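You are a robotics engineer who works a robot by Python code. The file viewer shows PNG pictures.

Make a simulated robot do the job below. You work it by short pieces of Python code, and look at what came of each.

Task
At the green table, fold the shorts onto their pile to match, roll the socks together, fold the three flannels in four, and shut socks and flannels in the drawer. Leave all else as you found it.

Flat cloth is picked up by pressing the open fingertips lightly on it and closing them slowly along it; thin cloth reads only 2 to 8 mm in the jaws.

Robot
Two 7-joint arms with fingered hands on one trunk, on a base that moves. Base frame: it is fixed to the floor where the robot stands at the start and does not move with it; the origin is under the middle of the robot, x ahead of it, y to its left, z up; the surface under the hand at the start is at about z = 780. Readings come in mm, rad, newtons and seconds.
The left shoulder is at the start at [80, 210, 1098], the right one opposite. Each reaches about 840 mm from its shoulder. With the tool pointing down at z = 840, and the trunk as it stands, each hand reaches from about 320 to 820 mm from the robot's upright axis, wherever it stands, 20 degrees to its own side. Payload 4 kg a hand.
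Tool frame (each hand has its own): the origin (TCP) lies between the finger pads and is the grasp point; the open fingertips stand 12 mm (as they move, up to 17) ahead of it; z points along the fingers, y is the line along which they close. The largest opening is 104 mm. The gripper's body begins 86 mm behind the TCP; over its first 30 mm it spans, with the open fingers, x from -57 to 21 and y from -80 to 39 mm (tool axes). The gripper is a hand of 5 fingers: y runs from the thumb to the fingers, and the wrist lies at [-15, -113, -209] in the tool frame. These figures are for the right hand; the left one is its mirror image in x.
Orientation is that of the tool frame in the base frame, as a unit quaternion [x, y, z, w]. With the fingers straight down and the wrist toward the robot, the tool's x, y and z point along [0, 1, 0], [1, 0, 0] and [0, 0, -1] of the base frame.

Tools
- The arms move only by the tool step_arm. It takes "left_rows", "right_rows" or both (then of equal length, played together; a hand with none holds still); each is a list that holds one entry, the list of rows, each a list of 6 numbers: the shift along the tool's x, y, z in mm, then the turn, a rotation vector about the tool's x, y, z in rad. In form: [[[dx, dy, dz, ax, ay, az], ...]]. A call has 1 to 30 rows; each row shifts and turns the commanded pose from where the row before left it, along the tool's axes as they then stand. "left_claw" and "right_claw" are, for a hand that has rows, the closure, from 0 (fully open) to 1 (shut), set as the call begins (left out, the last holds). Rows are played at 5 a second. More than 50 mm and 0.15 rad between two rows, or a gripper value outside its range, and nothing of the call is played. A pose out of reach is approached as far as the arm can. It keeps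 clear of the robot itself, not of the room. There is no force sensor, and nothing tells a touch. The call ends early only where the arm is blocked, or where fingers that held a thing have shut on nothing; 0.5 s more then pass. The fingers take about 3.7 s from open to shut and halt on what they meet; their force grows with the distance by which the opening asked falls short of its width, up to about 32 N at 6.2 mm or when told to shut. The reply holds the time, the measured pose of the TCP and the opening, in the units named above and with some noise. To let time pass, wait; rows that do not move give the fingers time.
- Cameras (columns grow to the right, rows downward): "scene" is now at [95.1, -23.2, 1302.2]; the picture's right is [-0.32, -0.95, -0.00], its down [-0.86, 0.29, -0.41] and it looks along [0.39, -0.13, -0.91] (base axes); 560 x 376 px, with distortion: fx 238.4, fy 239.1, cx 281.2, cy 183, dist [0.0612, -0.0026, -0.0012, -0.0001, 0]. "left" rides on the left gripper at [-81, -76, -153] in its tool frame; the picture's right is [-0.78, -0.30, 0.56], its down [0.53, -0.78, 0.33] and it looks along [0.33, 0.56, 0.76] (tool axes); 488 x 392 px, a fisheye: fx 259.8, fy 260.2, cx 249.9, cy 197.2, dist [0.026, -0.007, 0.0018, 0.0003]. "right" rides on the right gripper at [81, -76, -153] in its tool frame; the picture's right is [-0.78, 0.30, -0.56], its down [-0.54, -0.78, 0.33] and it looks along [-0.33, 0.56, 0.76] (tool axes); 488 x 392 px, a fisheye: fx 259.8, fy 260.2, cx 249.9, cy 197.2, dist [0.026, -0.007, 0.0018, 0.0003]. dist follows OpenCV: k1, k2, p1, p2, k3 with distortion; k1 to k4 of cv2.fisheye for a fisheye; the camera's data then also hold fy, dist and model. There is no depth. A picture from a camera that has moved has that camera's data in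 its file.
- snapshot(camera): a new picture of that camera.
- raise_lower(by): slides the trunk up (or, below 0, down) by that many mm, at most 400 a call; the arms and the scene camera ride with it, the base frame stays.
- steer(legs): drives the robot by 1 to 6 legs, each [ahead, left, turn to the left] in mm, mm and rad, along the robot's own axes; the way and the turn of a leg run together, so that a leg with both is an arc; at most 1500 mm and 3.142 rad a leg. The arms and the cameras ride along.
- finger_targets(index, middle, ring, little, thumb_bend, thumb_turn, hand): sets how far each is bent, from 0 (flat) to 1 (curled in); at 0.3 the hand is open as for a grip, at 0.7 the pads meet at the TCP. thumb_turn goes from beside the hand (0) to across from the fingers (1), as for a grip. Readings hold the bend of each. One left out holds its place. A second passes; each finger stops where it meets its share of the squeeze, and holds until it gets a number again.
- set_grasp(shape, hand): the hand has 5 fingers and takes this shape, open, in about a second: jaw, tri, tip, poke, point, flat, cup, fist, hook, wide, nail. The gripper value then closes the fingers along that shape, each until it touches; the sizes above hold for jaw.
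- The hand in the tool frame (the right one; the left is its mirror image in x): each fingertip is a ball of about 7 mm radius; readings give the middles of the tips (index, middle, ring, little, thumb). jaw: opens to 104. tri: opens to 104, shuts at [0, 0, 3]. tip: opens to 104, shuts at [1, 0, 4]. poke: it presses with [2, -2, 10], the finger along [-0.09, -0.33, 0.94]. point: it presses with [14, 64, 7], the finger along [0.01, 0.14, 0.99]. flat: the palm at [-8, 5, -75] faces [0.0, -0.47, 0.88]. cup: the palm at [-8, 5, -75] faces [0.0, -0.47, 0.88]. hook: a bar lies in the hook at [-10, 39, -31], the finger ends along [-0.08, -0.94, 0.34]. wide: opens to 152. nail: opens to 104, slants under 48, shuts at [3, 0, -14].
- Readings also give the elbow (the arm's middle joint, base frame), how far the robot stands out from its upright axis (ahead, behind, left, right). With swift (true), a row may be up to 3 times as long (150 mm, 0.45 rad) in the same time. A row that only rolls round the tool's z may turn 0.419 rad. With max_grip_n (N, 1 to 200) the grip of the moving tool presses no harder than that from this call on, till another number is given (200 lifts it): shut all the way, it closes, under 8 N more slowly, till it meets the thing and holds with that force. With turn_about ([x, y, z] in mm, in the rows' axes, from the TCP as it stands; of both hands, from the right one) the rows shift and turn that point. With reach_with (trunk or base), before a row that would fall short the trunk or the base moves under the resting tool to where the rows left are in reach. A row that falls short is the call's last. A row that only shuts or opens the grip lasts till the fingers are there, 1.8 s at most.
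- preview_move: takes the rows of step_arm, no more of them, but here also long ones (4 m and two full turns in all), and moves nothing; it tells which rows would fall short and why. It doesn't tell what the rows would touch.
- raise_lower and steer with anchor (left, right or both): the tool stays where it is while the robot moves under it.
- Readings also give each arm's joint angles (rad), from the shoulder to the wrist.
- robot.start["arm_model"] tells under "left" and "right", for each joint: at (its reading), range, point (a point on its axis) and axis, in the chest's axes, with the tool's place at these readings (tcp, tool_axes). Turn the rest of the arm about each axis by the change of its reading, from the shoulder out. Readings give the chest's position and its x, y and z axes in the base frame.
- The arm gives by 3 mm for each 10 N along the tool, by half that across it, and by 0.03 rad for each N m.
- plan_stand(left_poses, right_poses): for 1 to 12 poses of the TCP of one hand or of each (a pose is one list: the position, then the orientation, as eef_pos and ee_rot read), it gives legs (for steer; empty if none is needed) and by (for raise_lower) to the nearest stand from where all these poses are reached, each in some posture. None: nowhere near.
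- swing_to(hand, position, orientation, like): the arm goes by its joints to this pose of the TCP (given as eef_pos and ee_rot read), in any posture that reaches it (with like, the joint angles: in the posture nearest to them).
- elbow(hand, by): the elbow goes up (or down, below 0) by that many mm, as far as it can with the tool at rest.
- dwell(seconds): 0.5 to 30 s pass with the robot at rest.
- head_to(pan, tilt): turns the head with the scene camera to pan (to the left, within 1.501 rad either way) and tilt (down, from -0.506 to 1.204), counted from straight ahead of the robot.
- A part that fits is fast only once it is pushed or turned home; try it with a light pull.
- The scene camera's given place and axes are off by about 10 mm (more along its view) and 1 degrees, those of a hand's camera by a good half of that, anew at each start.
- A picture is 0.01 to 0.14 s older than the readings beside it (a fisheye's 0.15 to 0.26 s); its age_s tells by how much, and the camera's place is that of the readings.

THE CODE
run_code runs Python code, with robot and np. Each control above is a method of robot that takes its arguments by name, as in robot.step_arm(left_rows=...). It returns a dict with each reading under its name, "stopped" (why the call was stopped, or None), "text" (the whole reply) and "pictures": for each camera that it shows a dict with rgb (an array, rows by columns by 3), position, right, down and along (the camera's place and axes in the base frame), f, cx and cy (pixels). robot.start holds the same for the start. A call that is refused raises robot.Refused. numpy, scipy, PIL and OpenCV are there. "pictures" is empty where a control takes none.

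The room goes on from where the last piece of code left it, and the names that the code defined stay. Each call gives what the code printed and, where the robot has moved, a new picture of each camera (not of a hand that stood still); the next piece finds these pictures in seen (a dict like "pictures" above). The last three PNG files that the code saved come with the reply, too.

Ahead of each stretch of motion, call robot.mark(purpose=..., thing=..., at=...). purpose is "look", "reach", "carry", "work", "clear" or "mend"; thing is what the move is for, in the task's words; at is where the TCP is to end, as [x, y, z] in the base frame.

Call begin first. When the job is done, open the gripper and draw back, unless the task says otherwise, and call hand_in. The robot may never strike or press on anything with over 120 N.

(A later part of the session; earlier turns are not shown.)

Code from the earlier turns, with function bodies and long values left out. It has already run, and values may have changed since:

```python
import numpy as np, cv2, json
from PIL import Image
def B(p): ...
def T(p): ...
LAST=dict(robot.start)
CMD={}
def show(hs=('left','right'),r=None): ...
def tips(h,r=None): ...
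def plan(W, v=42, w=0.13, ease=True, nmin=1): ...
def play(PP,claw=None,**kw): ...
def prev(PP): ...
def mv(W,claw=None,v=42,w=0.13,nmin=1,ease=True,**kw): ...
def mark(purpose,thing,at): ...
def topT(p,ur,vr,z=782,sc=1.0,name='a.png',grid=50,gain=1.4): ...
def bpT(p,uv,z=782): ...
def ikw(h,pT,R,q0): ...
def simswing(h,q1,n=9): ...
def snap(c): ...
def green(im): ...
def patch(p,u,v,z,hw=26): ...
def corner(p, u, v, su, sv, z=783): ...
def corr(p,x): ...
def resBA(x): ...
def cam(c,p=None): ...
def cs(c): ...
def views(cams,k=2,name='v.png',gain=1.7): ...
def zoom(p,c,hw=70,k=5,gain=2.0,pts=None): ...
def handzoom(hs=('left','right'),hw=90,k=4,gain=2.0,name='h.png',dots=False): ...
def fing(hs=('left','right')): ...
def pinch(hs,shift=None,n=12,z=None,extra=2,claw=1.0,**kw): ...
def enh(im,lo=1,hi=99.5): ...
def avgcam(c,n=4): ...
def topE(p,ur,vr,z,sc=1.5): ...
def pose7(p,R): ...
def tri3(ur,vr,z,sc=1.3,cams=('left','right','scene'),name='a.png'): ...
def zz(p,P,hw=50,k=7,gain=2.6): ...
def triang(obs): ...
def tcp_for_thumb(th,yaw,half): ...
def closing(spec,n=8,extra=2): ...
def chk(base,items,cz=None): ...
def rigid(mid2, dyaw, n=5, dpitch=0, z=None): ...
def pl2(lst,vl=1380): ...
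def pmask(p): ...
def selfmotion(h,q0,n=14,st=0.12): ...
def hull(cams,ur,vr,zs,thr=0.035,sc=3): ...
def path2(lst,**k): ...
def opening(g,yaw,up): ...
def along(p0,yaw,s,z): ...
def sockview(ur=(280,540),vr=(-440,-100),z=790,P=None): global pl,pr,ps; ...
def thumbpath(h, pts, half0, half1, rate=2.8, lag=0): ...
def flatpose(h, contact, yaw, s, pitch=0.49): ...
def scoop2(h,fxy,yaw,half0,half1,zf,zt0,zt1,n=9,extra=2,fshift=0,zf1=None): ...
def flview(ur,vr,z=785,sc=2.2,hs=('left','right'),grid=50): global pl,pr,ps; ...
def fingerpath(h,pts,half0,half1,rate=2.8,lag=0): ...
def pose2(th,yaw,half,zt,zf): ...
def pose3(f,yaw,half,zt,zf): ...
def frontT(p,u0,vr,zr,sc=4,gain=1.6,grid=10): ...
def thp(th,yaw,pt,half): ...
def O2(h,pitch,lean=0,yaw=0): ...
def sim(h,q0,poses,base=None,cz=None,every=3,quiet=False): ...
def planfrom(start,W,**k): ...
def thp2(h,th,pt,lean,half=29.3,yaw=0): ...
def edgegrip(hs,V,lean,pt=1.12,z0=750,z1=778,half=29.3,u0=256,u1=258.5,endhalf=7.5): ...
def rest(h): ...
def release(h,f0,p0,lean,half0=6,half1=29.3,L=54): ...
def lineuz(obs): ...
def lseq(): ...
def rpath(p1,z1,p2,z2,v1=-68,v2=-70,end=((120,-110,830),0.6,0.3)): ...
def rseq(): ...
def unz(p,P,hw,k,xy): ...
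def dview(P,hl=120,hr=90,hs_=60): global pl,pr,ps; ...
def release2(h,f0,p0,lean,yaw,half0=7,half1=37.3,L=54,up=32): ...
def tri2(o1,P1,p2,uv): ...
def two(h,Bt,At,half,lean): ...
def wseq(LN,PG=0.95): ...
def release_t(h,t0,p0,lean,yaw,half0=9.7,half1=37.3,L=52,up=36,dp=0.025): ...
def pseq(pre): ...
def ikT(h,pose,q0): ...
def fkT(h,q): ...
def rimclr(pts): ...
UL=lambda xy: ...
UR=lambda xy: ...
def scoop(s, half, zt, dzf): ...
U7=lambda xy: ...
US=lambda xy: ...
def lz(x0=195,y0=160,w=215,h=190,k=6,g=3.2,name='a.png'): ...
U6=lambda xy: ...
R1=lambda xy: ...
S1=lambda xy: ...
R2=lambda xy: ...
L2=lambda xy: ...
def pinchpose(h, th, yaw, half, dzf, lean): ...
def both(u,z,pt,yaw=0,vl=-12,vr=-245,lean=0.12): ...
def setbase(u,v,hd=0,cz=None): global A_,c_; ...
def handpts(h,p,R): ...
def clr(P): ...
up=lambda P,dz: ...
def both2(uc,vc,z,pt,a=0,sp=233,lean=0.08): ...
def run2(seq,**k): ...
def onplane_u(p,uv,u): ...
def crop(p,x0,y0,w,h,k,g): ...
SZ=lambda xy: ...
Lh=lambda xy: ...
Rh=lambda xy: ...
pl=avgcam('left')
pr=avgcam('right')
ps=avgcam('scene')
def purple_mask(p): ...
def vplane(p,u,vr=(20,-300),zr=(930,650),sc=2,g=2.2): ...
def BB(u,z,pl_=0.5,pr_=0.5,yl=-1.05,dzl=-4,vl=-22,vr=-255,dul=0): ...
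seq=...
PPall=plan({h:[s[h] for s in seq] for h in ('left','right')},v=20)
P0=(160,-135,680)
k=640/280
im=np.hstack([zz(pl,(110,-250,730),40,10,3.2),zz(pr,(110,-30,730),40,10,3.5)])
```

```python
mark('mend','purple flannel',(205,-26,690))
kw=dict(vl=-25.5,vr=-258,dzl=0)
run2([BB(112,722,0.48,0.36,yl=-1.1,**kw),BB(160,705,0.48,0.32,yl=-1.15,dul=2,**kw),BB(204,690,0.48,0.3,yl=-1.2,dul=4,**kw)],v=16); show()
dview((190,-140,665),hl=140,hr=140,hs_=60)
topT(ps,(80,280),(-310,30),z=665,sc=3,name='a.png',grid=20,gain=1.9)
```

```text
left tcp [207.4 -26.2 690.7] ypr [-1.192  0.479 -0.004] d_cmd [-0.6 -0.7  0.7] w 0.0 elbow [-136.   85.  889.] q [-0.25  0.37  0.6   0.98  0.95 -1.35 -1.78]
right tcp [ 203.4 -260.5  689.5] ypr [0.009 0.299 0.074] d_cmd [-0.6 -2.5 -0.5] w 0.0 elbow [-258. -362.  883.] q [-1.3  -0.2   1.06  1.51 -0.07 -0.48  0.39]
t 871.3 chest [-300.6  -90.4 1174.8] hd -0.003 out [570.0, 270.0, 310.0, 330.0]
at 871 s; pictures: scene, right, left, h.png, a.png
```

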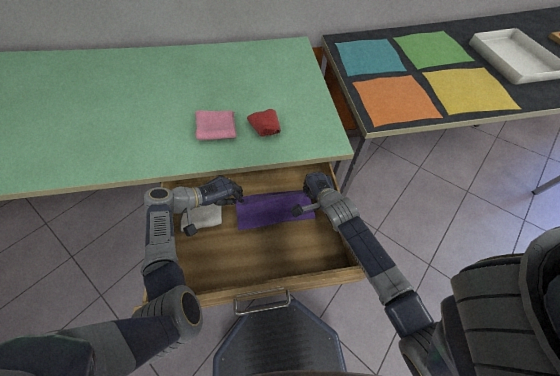

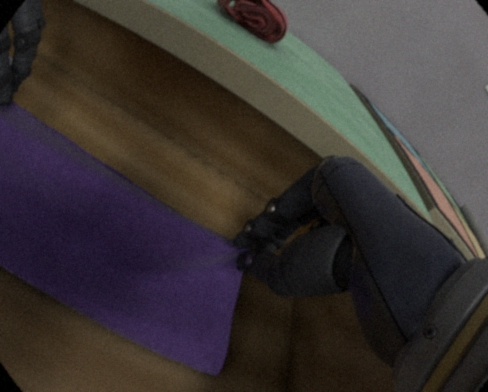

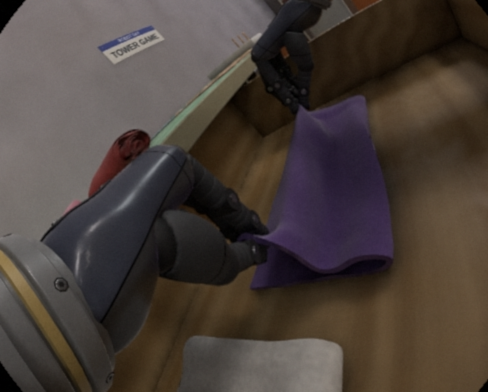

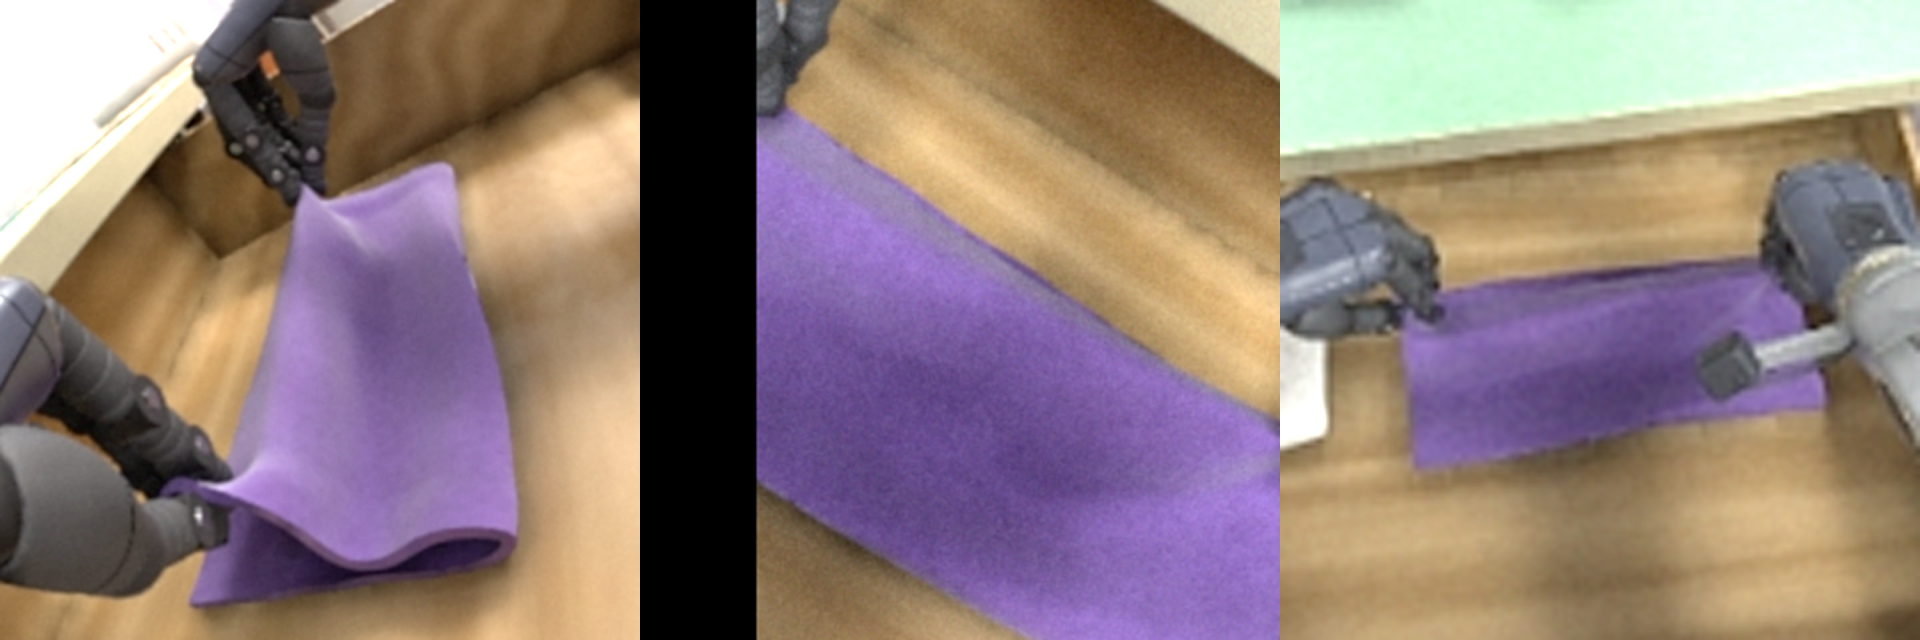

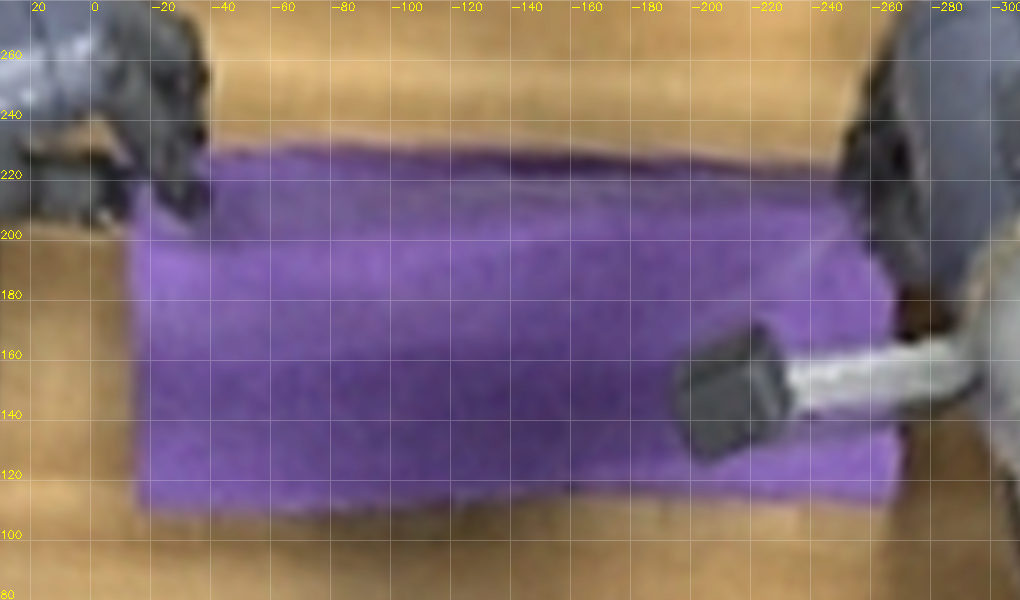

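```python
mark('mend','purple flannel',(212,-26,665))
W={'left':[((216,-25.5,678),O2('left',0.44,0,-1.25)),((212,-25.5,665.5),O2('left',0.4,0,-1.3))],'right':[((210,-258,676),O2('right',0.26,0.08,0)),((203,-258,662),O2('right',0.22,0.08,0))]}
mv(W,v=8); show(); print(tips('left'),tips('right'))
dview((190,-140,660),hl=140,hr=140,hs_=60)
topT(ps,(80,280),(-310,30),z=655,sc=3,name='a.png',grid=20,gain=1.9)
```

```text
left tcp [211.6 -26.3 666. ] ypr [-1.301  0.399  0.003] d_cmd [-0.4 -0.8  0.5] w 0.0 elbow [-106.   87.  900.] q [-0.18  0.47  0.55  0.8   0.83 -1.36 -1.86]
right tcp [ 203.1 -260.6  662.3] ypr [0.007 0.22  0.078] d_cmd [ 0.1 -2.6  0.3] w 0.0 elbow [-249. -337.  878.] q [-1.39 -0.11  1.23  1.42  0.03 -0.51  0.2 ]
t 873.1 chest [-300.8  -90.6 1174.9] hd -0.003 out [570.0, 270.0, 300.0, 300.0]
[[206.20829557 -34.61887733 663.44025574]
 [218.84404487 -26.6846322  664.07711831]
 [237.56089928 -19.35714586 665.66371999]
 [252.50000598 -11.63767859 678.26462933]
 [210.11119093 -21.72497462 660.08098785]] [[ 208.62785335 -253.53167767  659.18754825]
 [ 206.02569197 -269.99280411  657.15529034]
 [ 203.10883377 -288.99360415  659.36697211]
 [ 202.29172813 -303.60609044  671.75921092]
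 [ 197.152463   -260.78198595  658.50311691]]
at 873 s; pictures: scene, right, left, h.png, a.png
```

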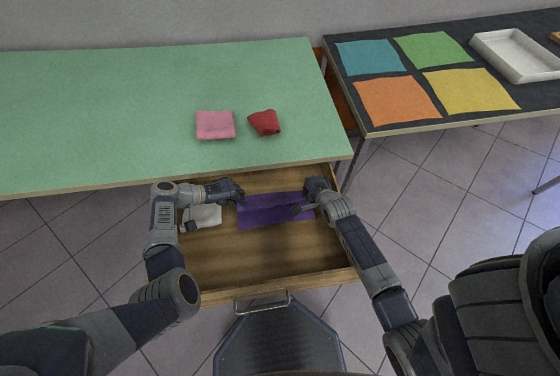

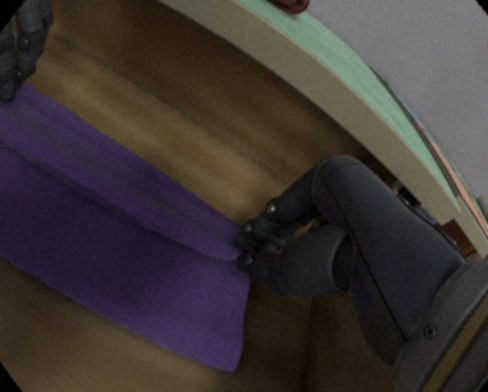

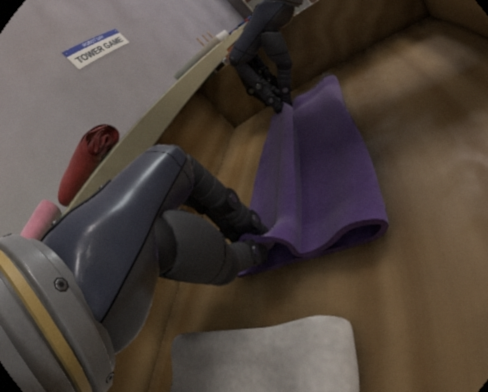

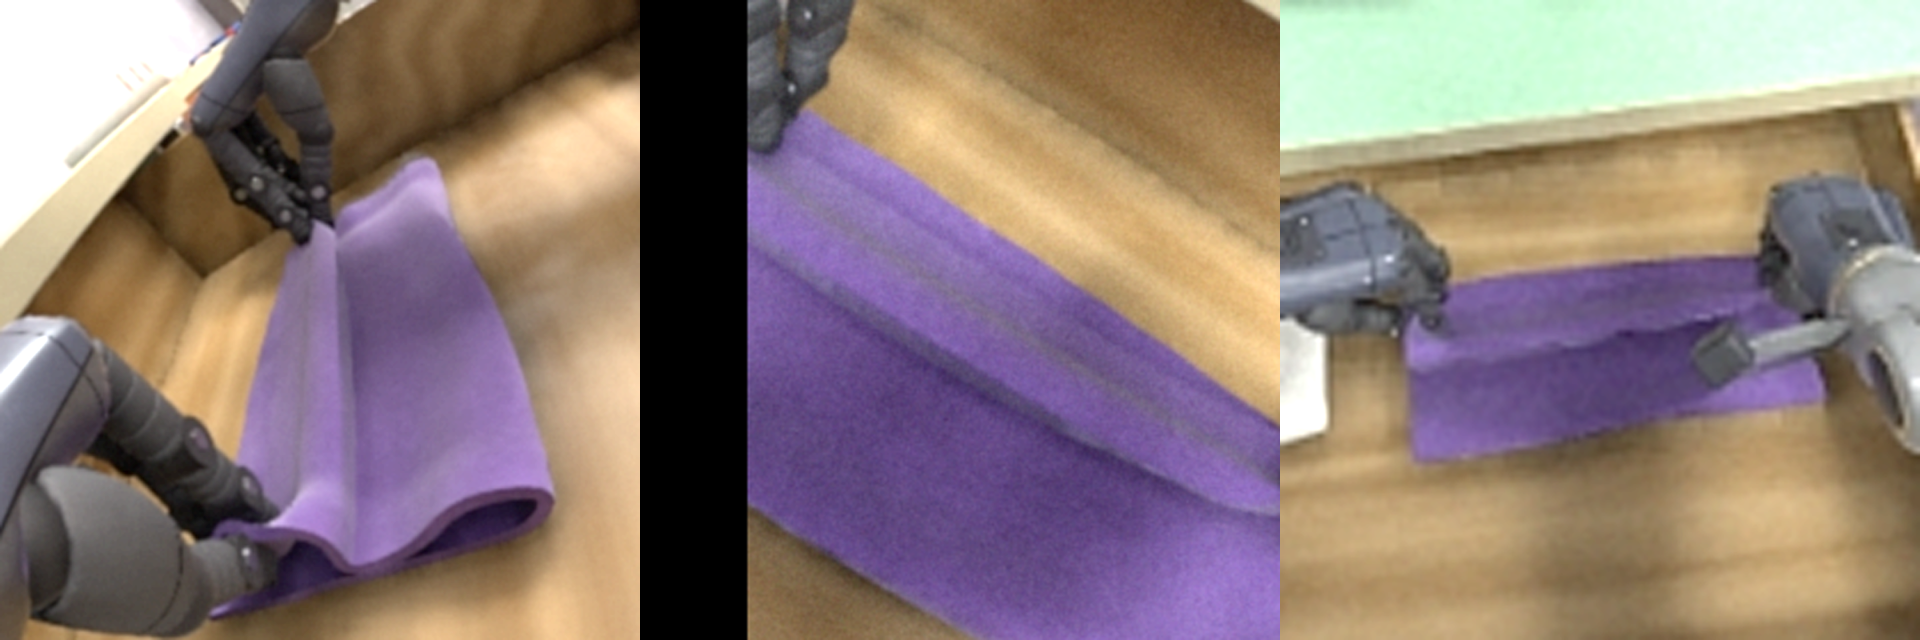

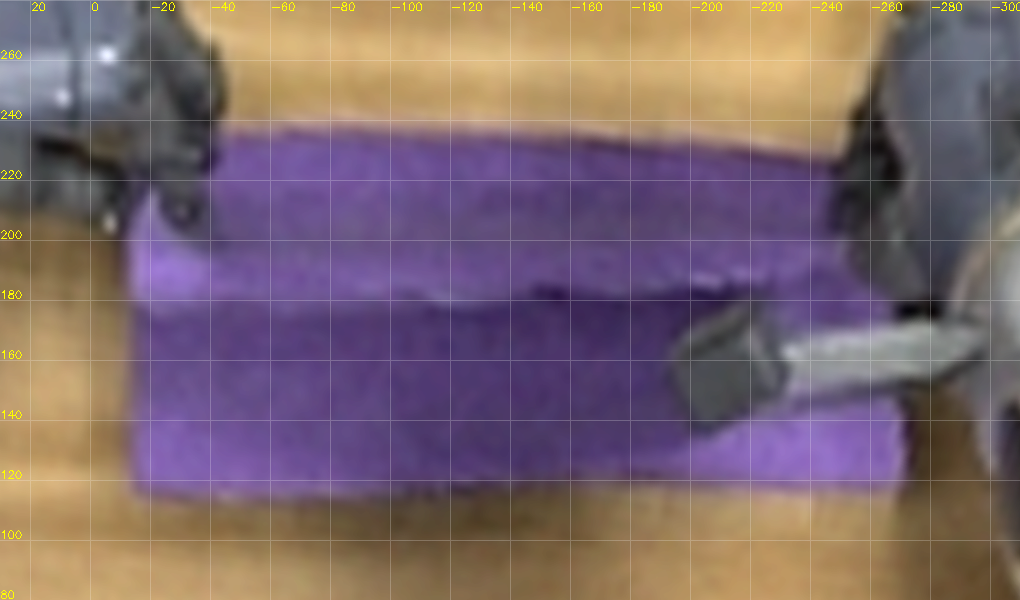

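```python
import linecache
ks=[k for k in linecache.cache if not k.endswith('.py') or 'piece' in k]
print(len(ks),ks[:3],ks[-3:])
hits=[(i,k) for i,k in enumerate(ks) if len(linecache.cache[k])>2 and ('pinchpose(' in ''.join(linecache.cache[k][2]) or 'release2(' in ''.join(linecache.cache[k][2]))]
print(hits)
```

```text
334 ['code0', 'code1', 'code2'] ['code331', 'code332', 'code333']
[(228, 'code228'), (291, 'code291'), (301, 'code301'), (333, 'code333')]
at 873 s; pictures: none, as the robot has not moved
```

```python
import re
t0=np.array([214,-21.5,660.3])
rl=release_t('left',t0,0.4,0,-1.3,half0=7.5,half1=25.5,L=24,up=34,dp=0.03)
pR,RR=T(CMD['right'][0]),CMD['right'][1]
dz=[0,0,0,0.5,1.5,4,8,14,22,32,42,50]
rr=[(B(pR+[min(4,2*(i+1)),0,z]),RR) for i,z in enumerate(dz)]
print([np.round(T(p+R@np.array([-6,min(25.5,7.5+2.8*(i+0.5)),4]))).tolist() for i,(p,R) in enumerate(rl)])
if prev({'left':rl,'right':rr}):
    mark('clear','purple flannel',T(rl[-1][0]))
    play({'left':rl,'right':rr},{'left':1-37/104,'right':1-30/104}); show()
    dview((180,-140,660),hl=140,hr=140,hs_=60)
    topT(ps,(80,280),(-310,30),z=653,sc=3,name='a.png',grid=20,gain=1.9)
```

```text
[[213.0, -39.0, 666.0], [214.0, -44.0, 668.0], [215.0, -48.0, 670.0], [216.0, -52.0, 673.0], [217.0, -54.0, 674.0], [218.0, -57.0, 674.0], [218.0, -59.0, 675.0], [217.0, -56.0, 674.0], [217.0, -53.0, 676.0], [216.0, -51.0, 681.0], [215.0, -49.0, 690.0], [215.0, -49.0, 701.0]]
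every row is in reach
left tcp [211.1 -23.6 699.7] ypr [-1.304  0.157  0.006] d_cmd [-3.1 -1.4 -1.4] w 39.0 elbow [-113.   81.  897.] q [-0.26  0.46  0.44  1.06  0.62 -1.4  -1.54]
right tcp [ 206.6 -260.4  711.8] ypr [0.006 0.22  0.078] d_cmd [-0.4 -2.4 -0.2] w 28.3 elbow [-248. -334.  877.] q [-1.42 -0.1   1.29  1.58  0.05 -0.68  0.17]
t 875.9 chest [-301.   -90.7 1174.6] hd -0.003 out [580.0, 270.0, 290.0, 300.0]
at 876 s; pictures: scene, right, left, h.png, a.png
```

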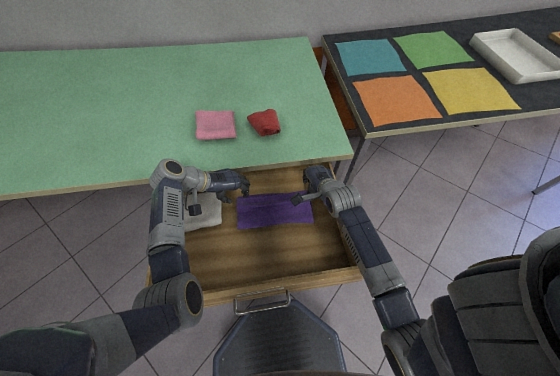

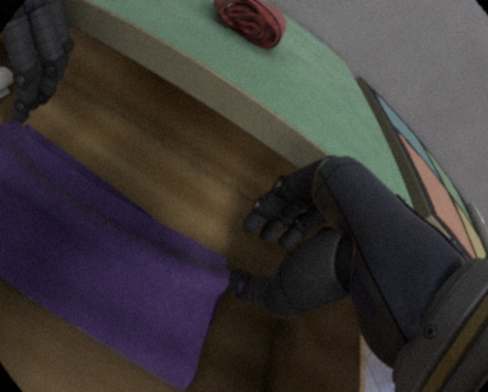

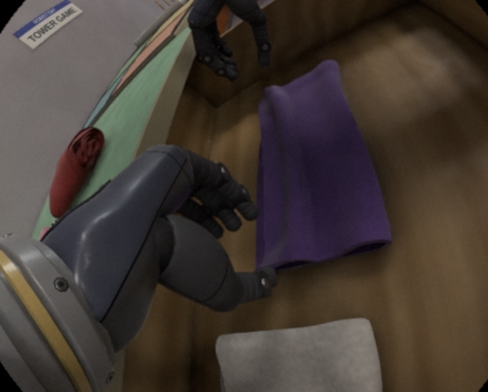

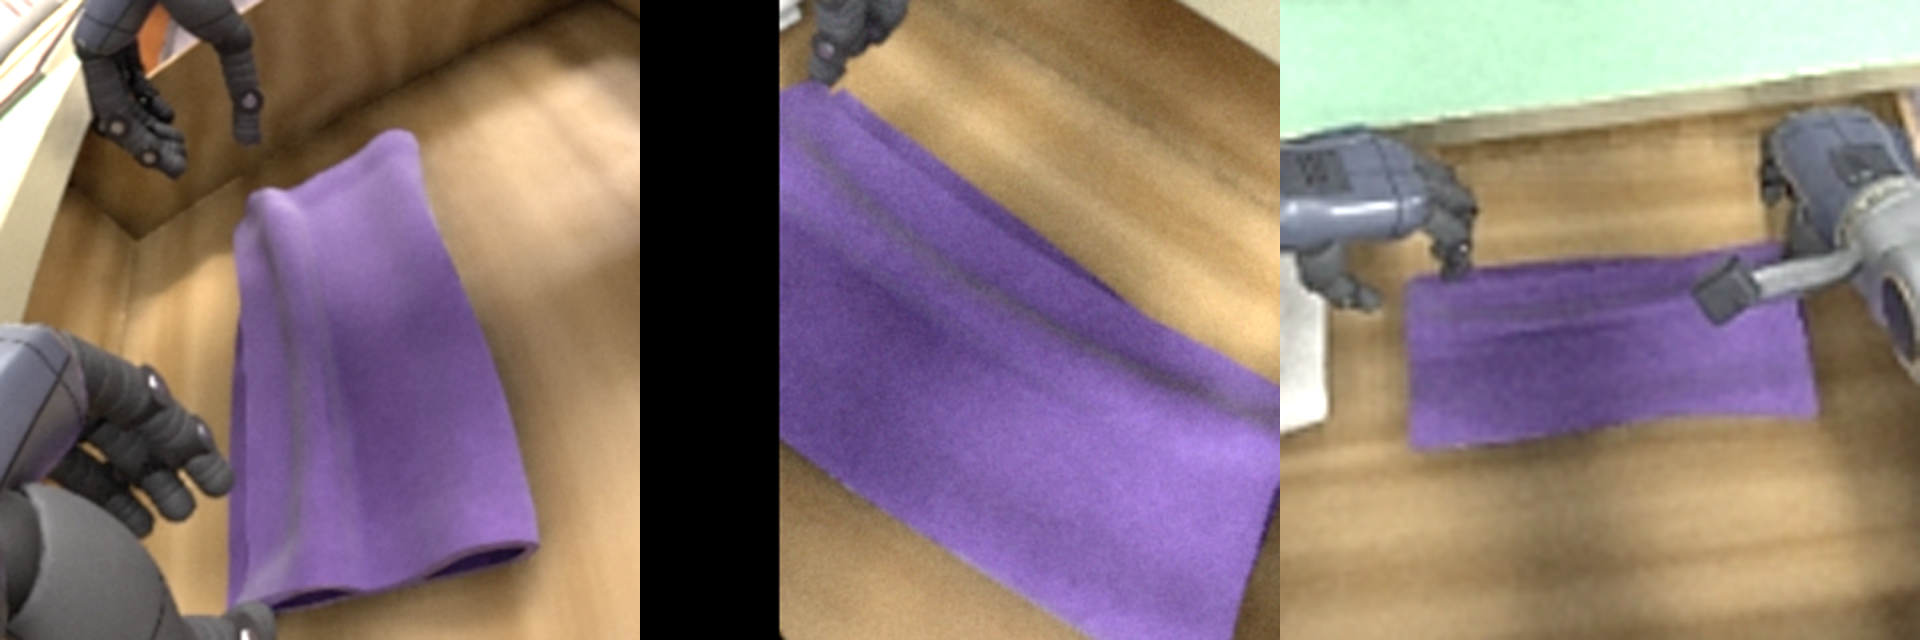

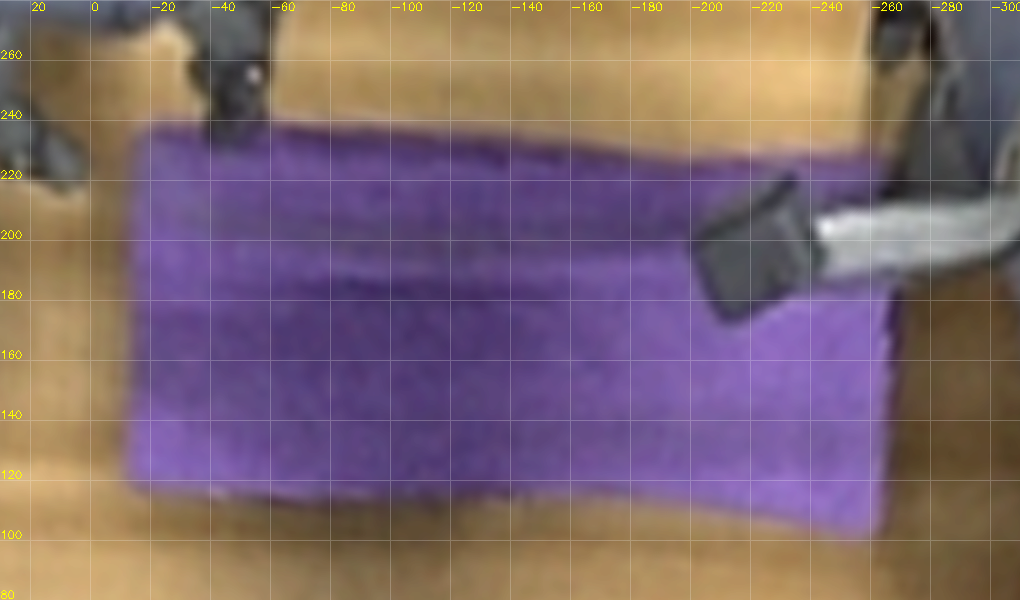

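```python
for nm,p,pts in (('R',pr,[(188,387),(228,275),(205,330)]),('L',pl,[(391,241),(265,268),(330,257),(334,62),(263,100)]),):
    print(nm,[np.round(bpT(p,xy,651)[0],1).tolist() for xy in pts])
a=topT(pr,(80,260),(-300,-160),z=652,sc=4,name=None,grid=20,gain=2.9); b=topT(pl,(80,260),(-300,-160),z=652,sc=4,name=None,grid=20,gain=2.9); c=topT(pl,(80,260),(-100,40),z=650,sc=4,name=None,grid=20,gain=2.9)
Image.fromarray(np.hstack([a,b,c])).save('a.png')
YF=-1.5; dF=np.array([np.cos(YF),np.sin(YF),0])
PP0,pt,ix=pinchpose('left',(166,-212,656.5),YF,24.5,0,0.08); print(PP0[0],pt,ix)
def LF(v,z,p,u=172,y=YF): return ((u,v,z),O2('left',p,0.08,y))
WA=[LF(-60,725,0.15,190,-1.35),LF(-190,715,0.05,172),up(PP0,16),PP0]
WB=[LF(-205,705,0.05,168),LF(-170,738,0.15,170),LF(-130,745,0.28,172),LF(-90,728,0.38,174),LF(-55,695,0.45,176),LF(-42,670,0.45,177)]
PA=plan({'left':WA+WB},v=25); print(sim('left',LAST['left_joint angles'],PA['left'],every=2)); prev(PA)
```

```text
R [[106.1, -266.4, 651.0], [212.8, -272.8, 651.0], [155.3, -266.5, 651.0]]
L [[120.3, -15.9, 651.0], [229.9, -22.2, 651.0], [169.1, -17.5, 651.0], [109.3, -260.4, 651.0], [222.3, -261.2, 651.0]]
[ 167.99729521 -236.77547651  659.84612842] 0.014298840624839484 [ 163.20613067 -261.32620292  656.5       ]
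   left 1 [198. -44. 720.] [-0.3   0.47  0.43  1.11  0.61 -1.46 -1.45] el [-112.   77.  898.] e 0.0 m 0.54
   left 3 [183. -89. 724.] [-0.39  0.48  0.39  1.1   0.59 -1.46 -1.36] el [-111.   66.  900.] e 0.0 m 0.55
   left 5 [ 177. -137.  721.] [-0.48  0.53  0.34  1.04  0.56 -1.39 -1.3 ] el [-105.   51.  906.] e 0.0 m 0.61
   left 7 [ 172. -186.  716.] [-0.55  0.61  0.3   0.91  0.52 -1.32 -1.26] el [-92.  33. 918.] e 0.0 m 0.68
   left 9 [ 169. -228.  693.] [-0.61  0.69  0.27  0.72  0.5  -1.18 -1.24] el [-81.  14. 931.] e 0.0 m 0.68
   left 11 [ 168. -230.  671.] [-0.6   0.71  0.28  0.62  0.51 -1.11 -1.29] el [-77.  13. 934.] e 0.1 m 0.58
   left 13 [ 168. -201.  710.] [-0.58  0.62  0.29  0.87  0.53 -1.28 -1.26] el [-92.  28. 920.] e 0.0 m 0.72
   left 15 [ 170. -164.  740.] [-0.51  0.55  0.35  1.03  0.63 -1.42 -1.34] el [-103.   45.  909.] e 0.0 m 0.59
   left 17 [ 173. -116.  742.] [-0.39  0.5   0.42  1.05  0.77 -1.52 -1.51] el [-108.   64.  902.] e 0.0 m 0.49
   left 19 [175. -75. 716.] [-0.27  0.49  0.47  0.92  0.82 -1.57 -1.71] el [-102.   78.  902.] e 0.0 m 0.44
   left 21 [177. -47. 681.] [-0.15  0.54  0.48  0.71  0.81 -1.56 -1.9 ] el [-87.  91. 908.] e 0.0 m 0.45
   left 22 [177. -42. 670.] [-0.12  0.55  0.48  0.64  0.79 -1.54 -1.94] el [-81.  94. 910.] e 0.0 m 0.47
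(array([-0.11596142,  0.55463614,  0.48137888,  0.64174005,  0.79476772,
       -1.54084367, -1.9410008 ]), np.float64(0.43), np.float64(0.2))
every row is in reach
at 876 s; pictures: scene, a.png
```

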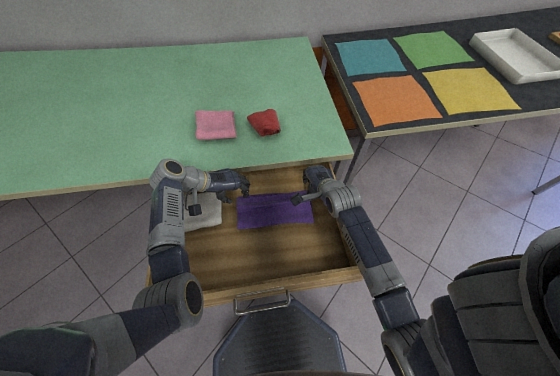

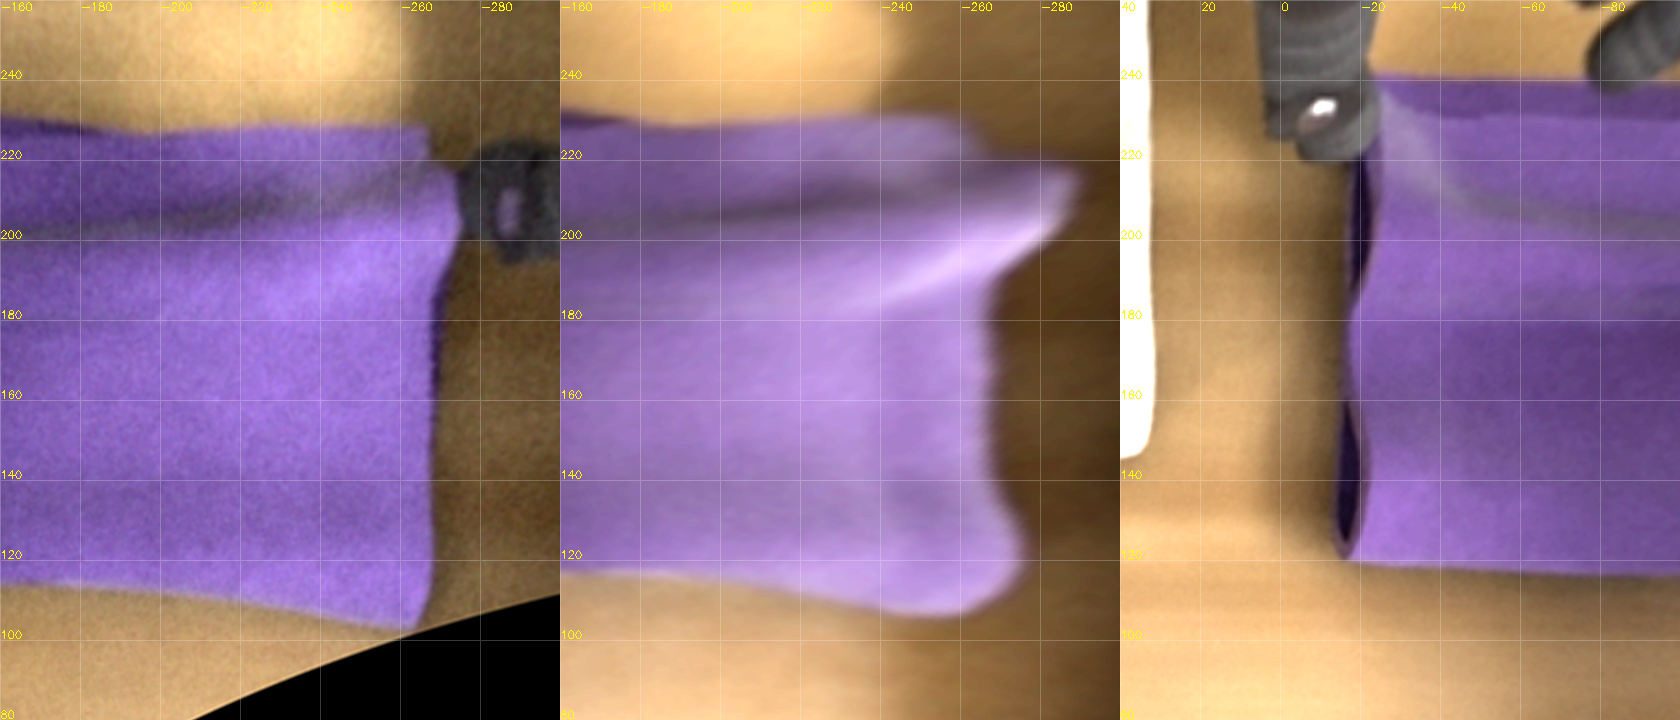

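```python
YF=-np.pi/2; LNF=0.03; HFP=25.8
def LF(v,z,p,u=172,y=YF): return ((u,v,z),O2('left',p,LNF,y))
PP0,pt,ix=pinchpose('left',(166,-210,656.3),YF,HFP,0,LNF); print(PP0[0],pt,ix)
W={'left':[LF(-30,712,0.15,192,-1.33),LF(-75,722,0.12,178,-1.42),LF(-180,715,0.05,170),up(PP0,18)],
   'right':[((203,-264,790),O2('right',0.35,0.08,0)),((210,-340,865),O2('right',0.5,0.08,0.1)),((230,-430,885),O2('right',0.55,0.08,0.2)),((240,-450,888),O2('right',0.55,0.08,0.2))]}
PA=plan(W,v=32); 
for h in PA: print([round(clr(handpts(h,T(p),R))) for p,R in PA[h]])
if prev(PA):
    mark('reach','purple flannel',PP0[0])
    play(PA); show(); print(tips('left'))
    dview((166,-240,660),hl=90,hr=110,hs_=50)
```

```text
[ 166.0899865  -236.13606192  659.81257309] 0.019638713995967696 [ 159.76679519 -261.60995212  656.3       ]
[0, 4, 12, 19, 24, 28, 33, 38, 42, 44, 34, 18, 7]
[12, 17, 21, 42, 62, 82, 86, 67, 57, 56, 56, 56, 56]
every row is in reach
left tcp [ 166.3 -236.9  678.1] ypr [-1.574  0.021 -0.027] d_cmd [ 0.3 -0.8  0.3] w 39.0 elbow [-81.  13. 932.] q [-0.61  0.69  0.24  0.67  0.52 -1.13 -1.32]
right tcp [ 240.5 -451.5  888.2] ypr [0.201 0.549 0.08 ] d_cmd [ 0.5 -1.5  0.2] w 28.3 elbow [-255. -552. 1015.] q [-1.53 -1.    1.47  1.62  1.58 -0.38 -0.56]
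t 879.7 chest [-300.4  -92.1 1175.1] hd -0.003 out [590.0, 270.0, 300.0, 530.0]
[[ 161.04176669 -262.19781256  674.57504072]
 [ 177.35092076 -262.55055859  674.73955098]
 [ 193.4461192  -262.33678677  677.99974866]
 [ 209.66433544 -264.24268262  689.80640031]
 [ 166.05940863 -210.29741563  674.84349527]]
at 880 s; pictures: scene, right, left, h.png
```

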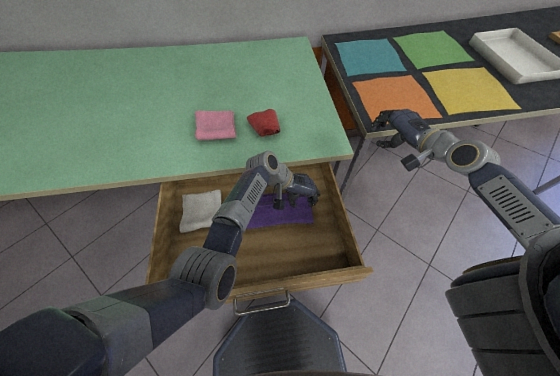

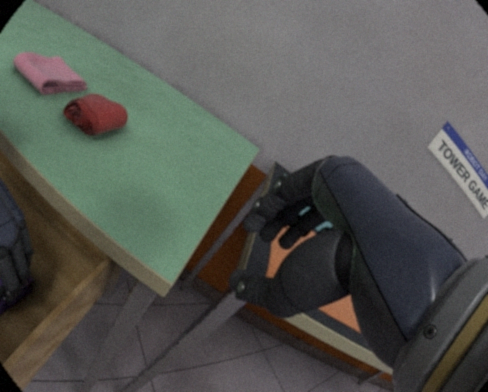

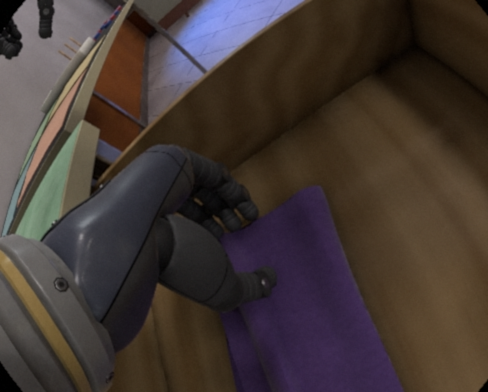

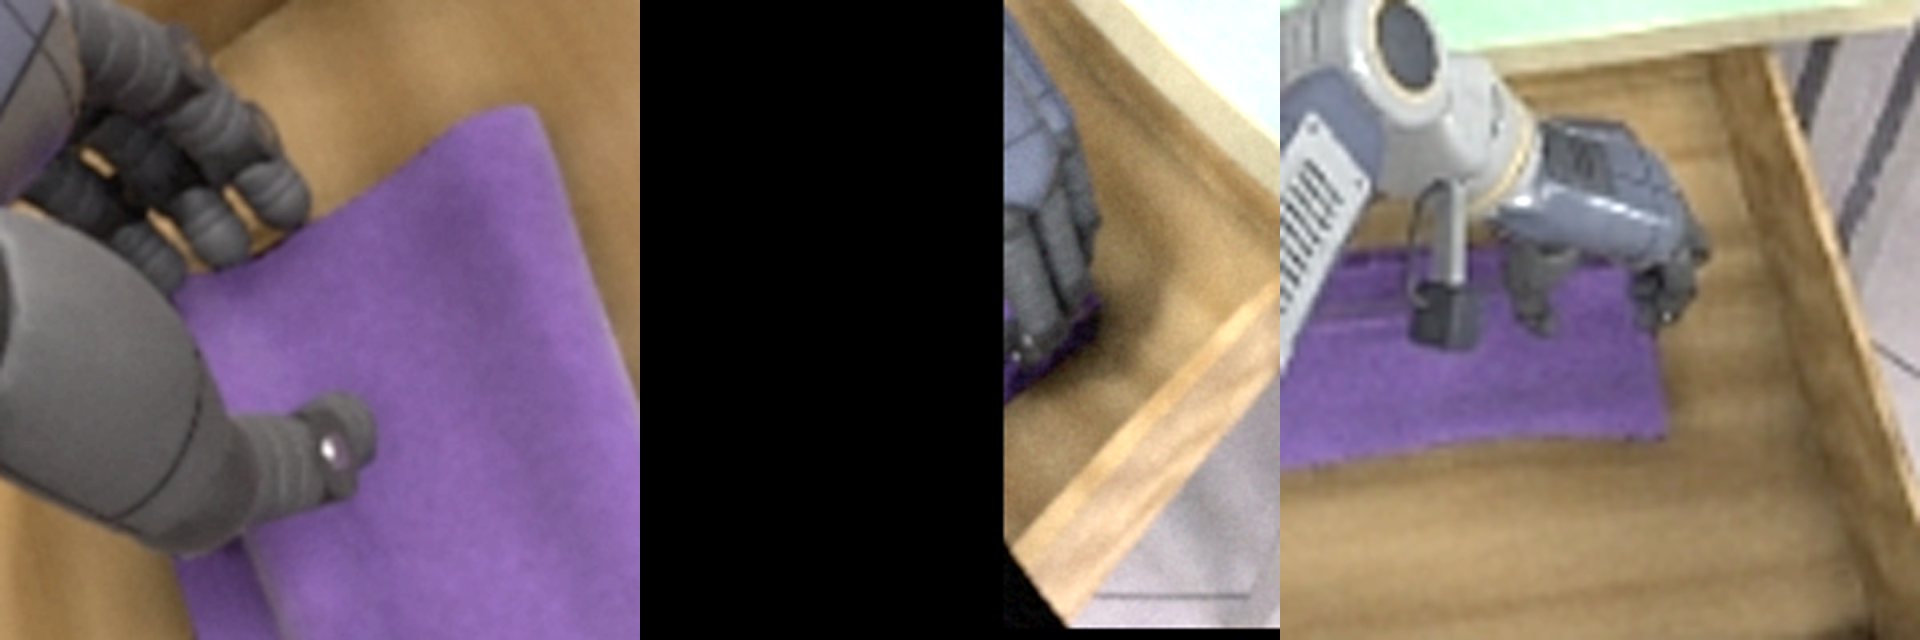

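```python
PP1,pt,ix=pinchpose('left',(166,-208.3,655.6),YF,HFP,0,LNF)
mv({'left':[up(PP1,6),PP1]},v=7); show(('left',)); print(np.round(tips('left'),1))
dview((166,-240,660),hl=70,hr=110,hs_=50)
```

```text
left tcp [ 166.  -235.1  659.9] ypr [-1.572  0.021 -0.027] d_cmd [-0.1 -0.6  0.8] w 33.0 elbow [-78.  13. 934.] q [-0.6   0.7   0.24  0.59  0.53 -1.08 -1.37]
t 881.2 chest [-300.5  -92.2 1175.1] hd -0.003 out [590.0, 270.0, 300.0, 530.0]
[[ 160.5 -257.   656.9]
 [ 177.3 -259.   656.7]
 [ 192.5 -256.9  659.5]
 [ 209.3 -258.7  671. ]
 [ 164.7 -217.3  657.4]]
at 882 s; pictures: scene, left, h.png
```

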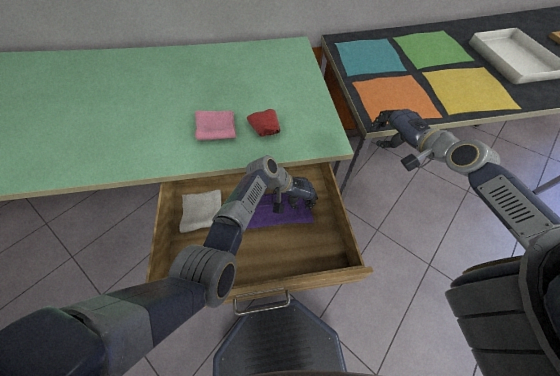

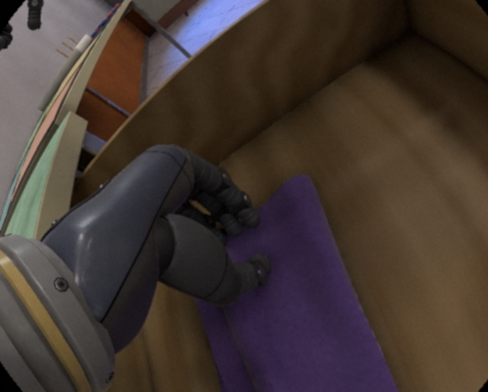

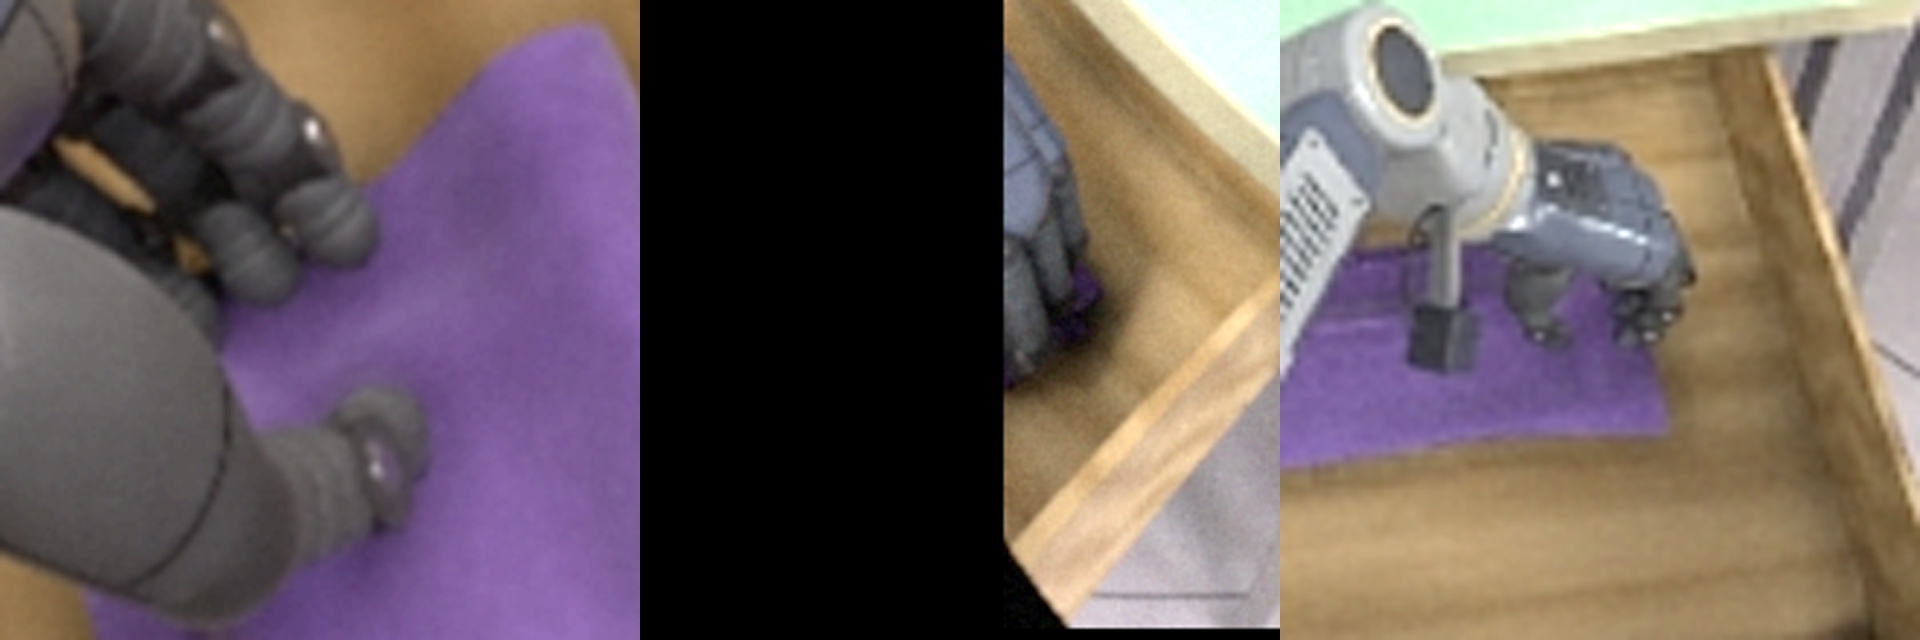

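```python
mark('work','purple flannel',(168,-208,700))
rows=[(B(PP1[0]+np.array([0,min(9,1.8*(i+0.5)),0])),PP1[1]) for i in range(8)]
play({'left':rows},{'left':1}); show(('left',)); fing(('left',))
mv({'left':[LF(-222,675,0.02,166),LF(-210,698,0.05,167)]},v=9); show(('left',)); fing(('left',))
dview((166,-215,675),hl=100,hr=110,hs_=50)
```

```text
left tcp [ 166.9 -226.5  659.8] ypr [-1.572  0.023 -0.027] d_cmd [ 0.8 -1.   0.7] w 1.6 elbow [-81.  17. 930.] q [-0.59  0.68  0.24  0.62  0.53 -1.1  -1.38]
t 884.2 chest [-300.5  -92.2 1175.1] hd -0.003 out [590.0, 270.0, 300.0, 530.0]
left bend [0.66, 0.71, 0.71, 0.71, 0.76, 1.0] tips(tool) [[-7.7, 11.1, 4.8], [9.6, 6.2, 3.3], [-2.8, 5.0, -2.2]] tipz [655.5 656.4 658.8 662.2]
left tcp [ 166.9 -211.1  697.7] ypr [-1.572  0.043 -0.032] d_cmd [-0.1 -1.1 -0.3] w 1.3 elbow [-91.  27. 921.] q [-0.58  0.63  0.24  0.83  0.54 -1.24 -1.32]
t 886.1 chest [-300.4  -92.2 1175.1] hd -0.003 out [590.0, 270.0, 300.0, 530.0]
left bend [0.66, 0.7, 0.71, 0.71, 0.78, 1.0] tips(tool) [[-7.7, 11.1, 4.8], [9.6, 6.2, 3.3], [-3.3, 6.3, -1.1]] tipz [693.6 694.4 696.7 699.2]
at 886 s; pictures: scene, left, h.png
```

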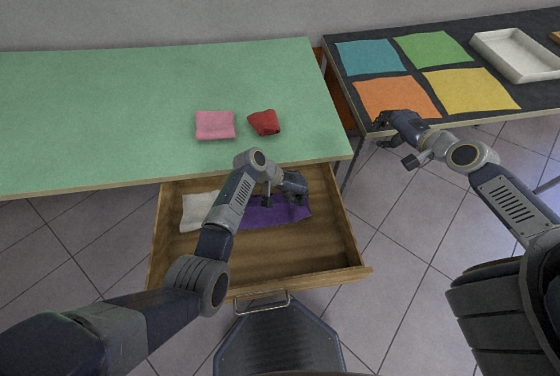

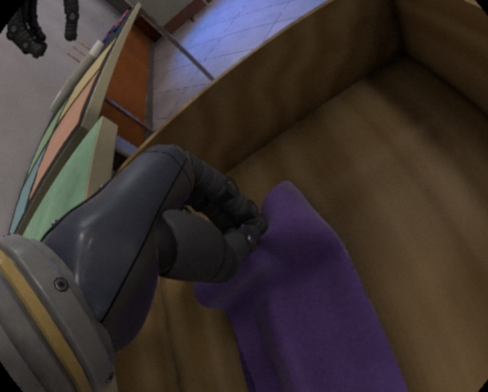

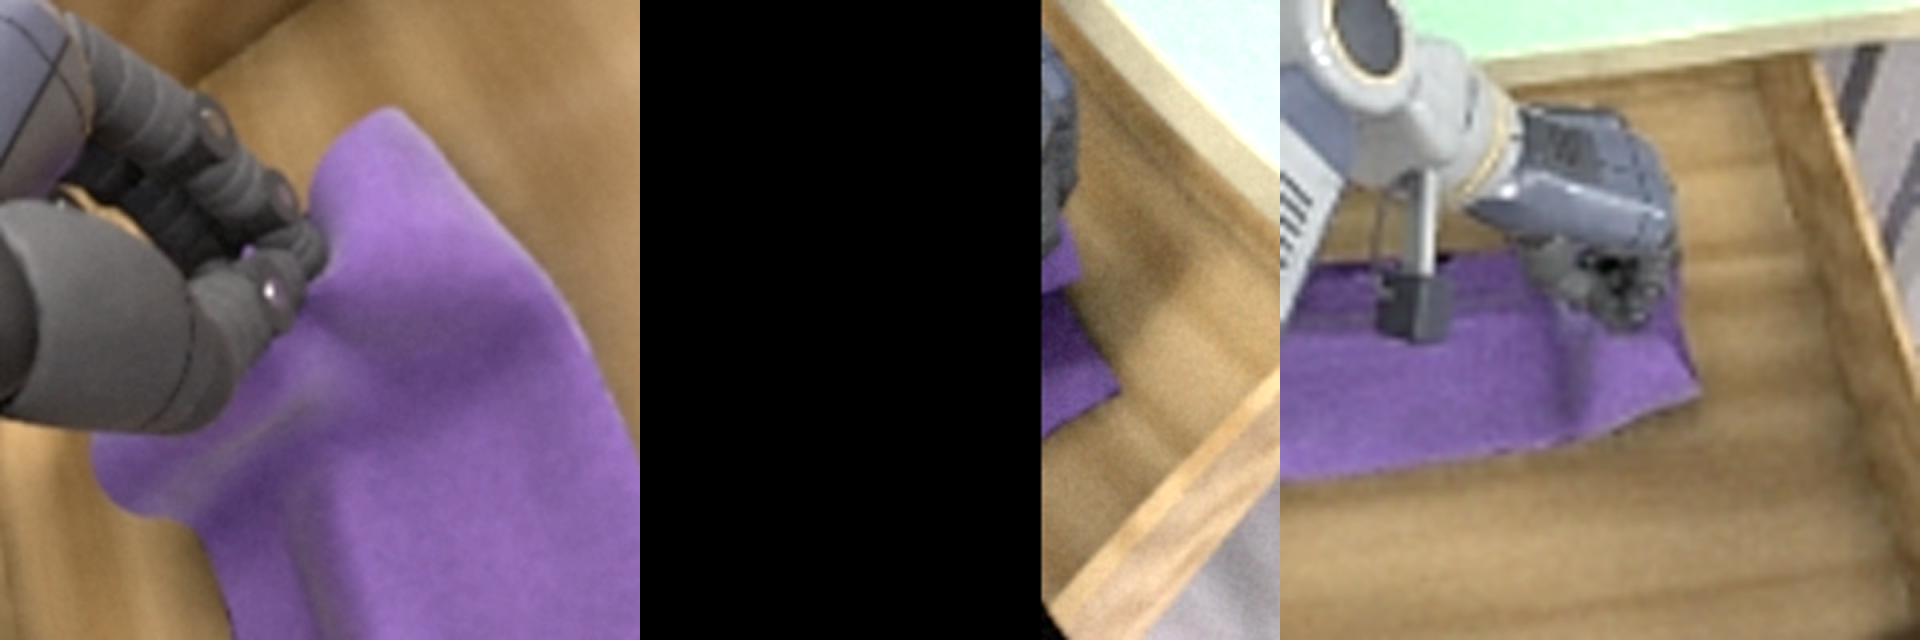

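```python
im=np.hstack([crop(pr,0,220,110,140,6,3.2), cv2.resize(zz(ps,(166,-235,665),35,12,2.2),(840,840))]); Image.fromarray(im).save('h.png')
topT(ps,(80,280),(-310,30),z=650,sc=3,name='a.png',grid=20,gain=1.9)
```

```text
at 886 s; pictures: h.png, a.png
```

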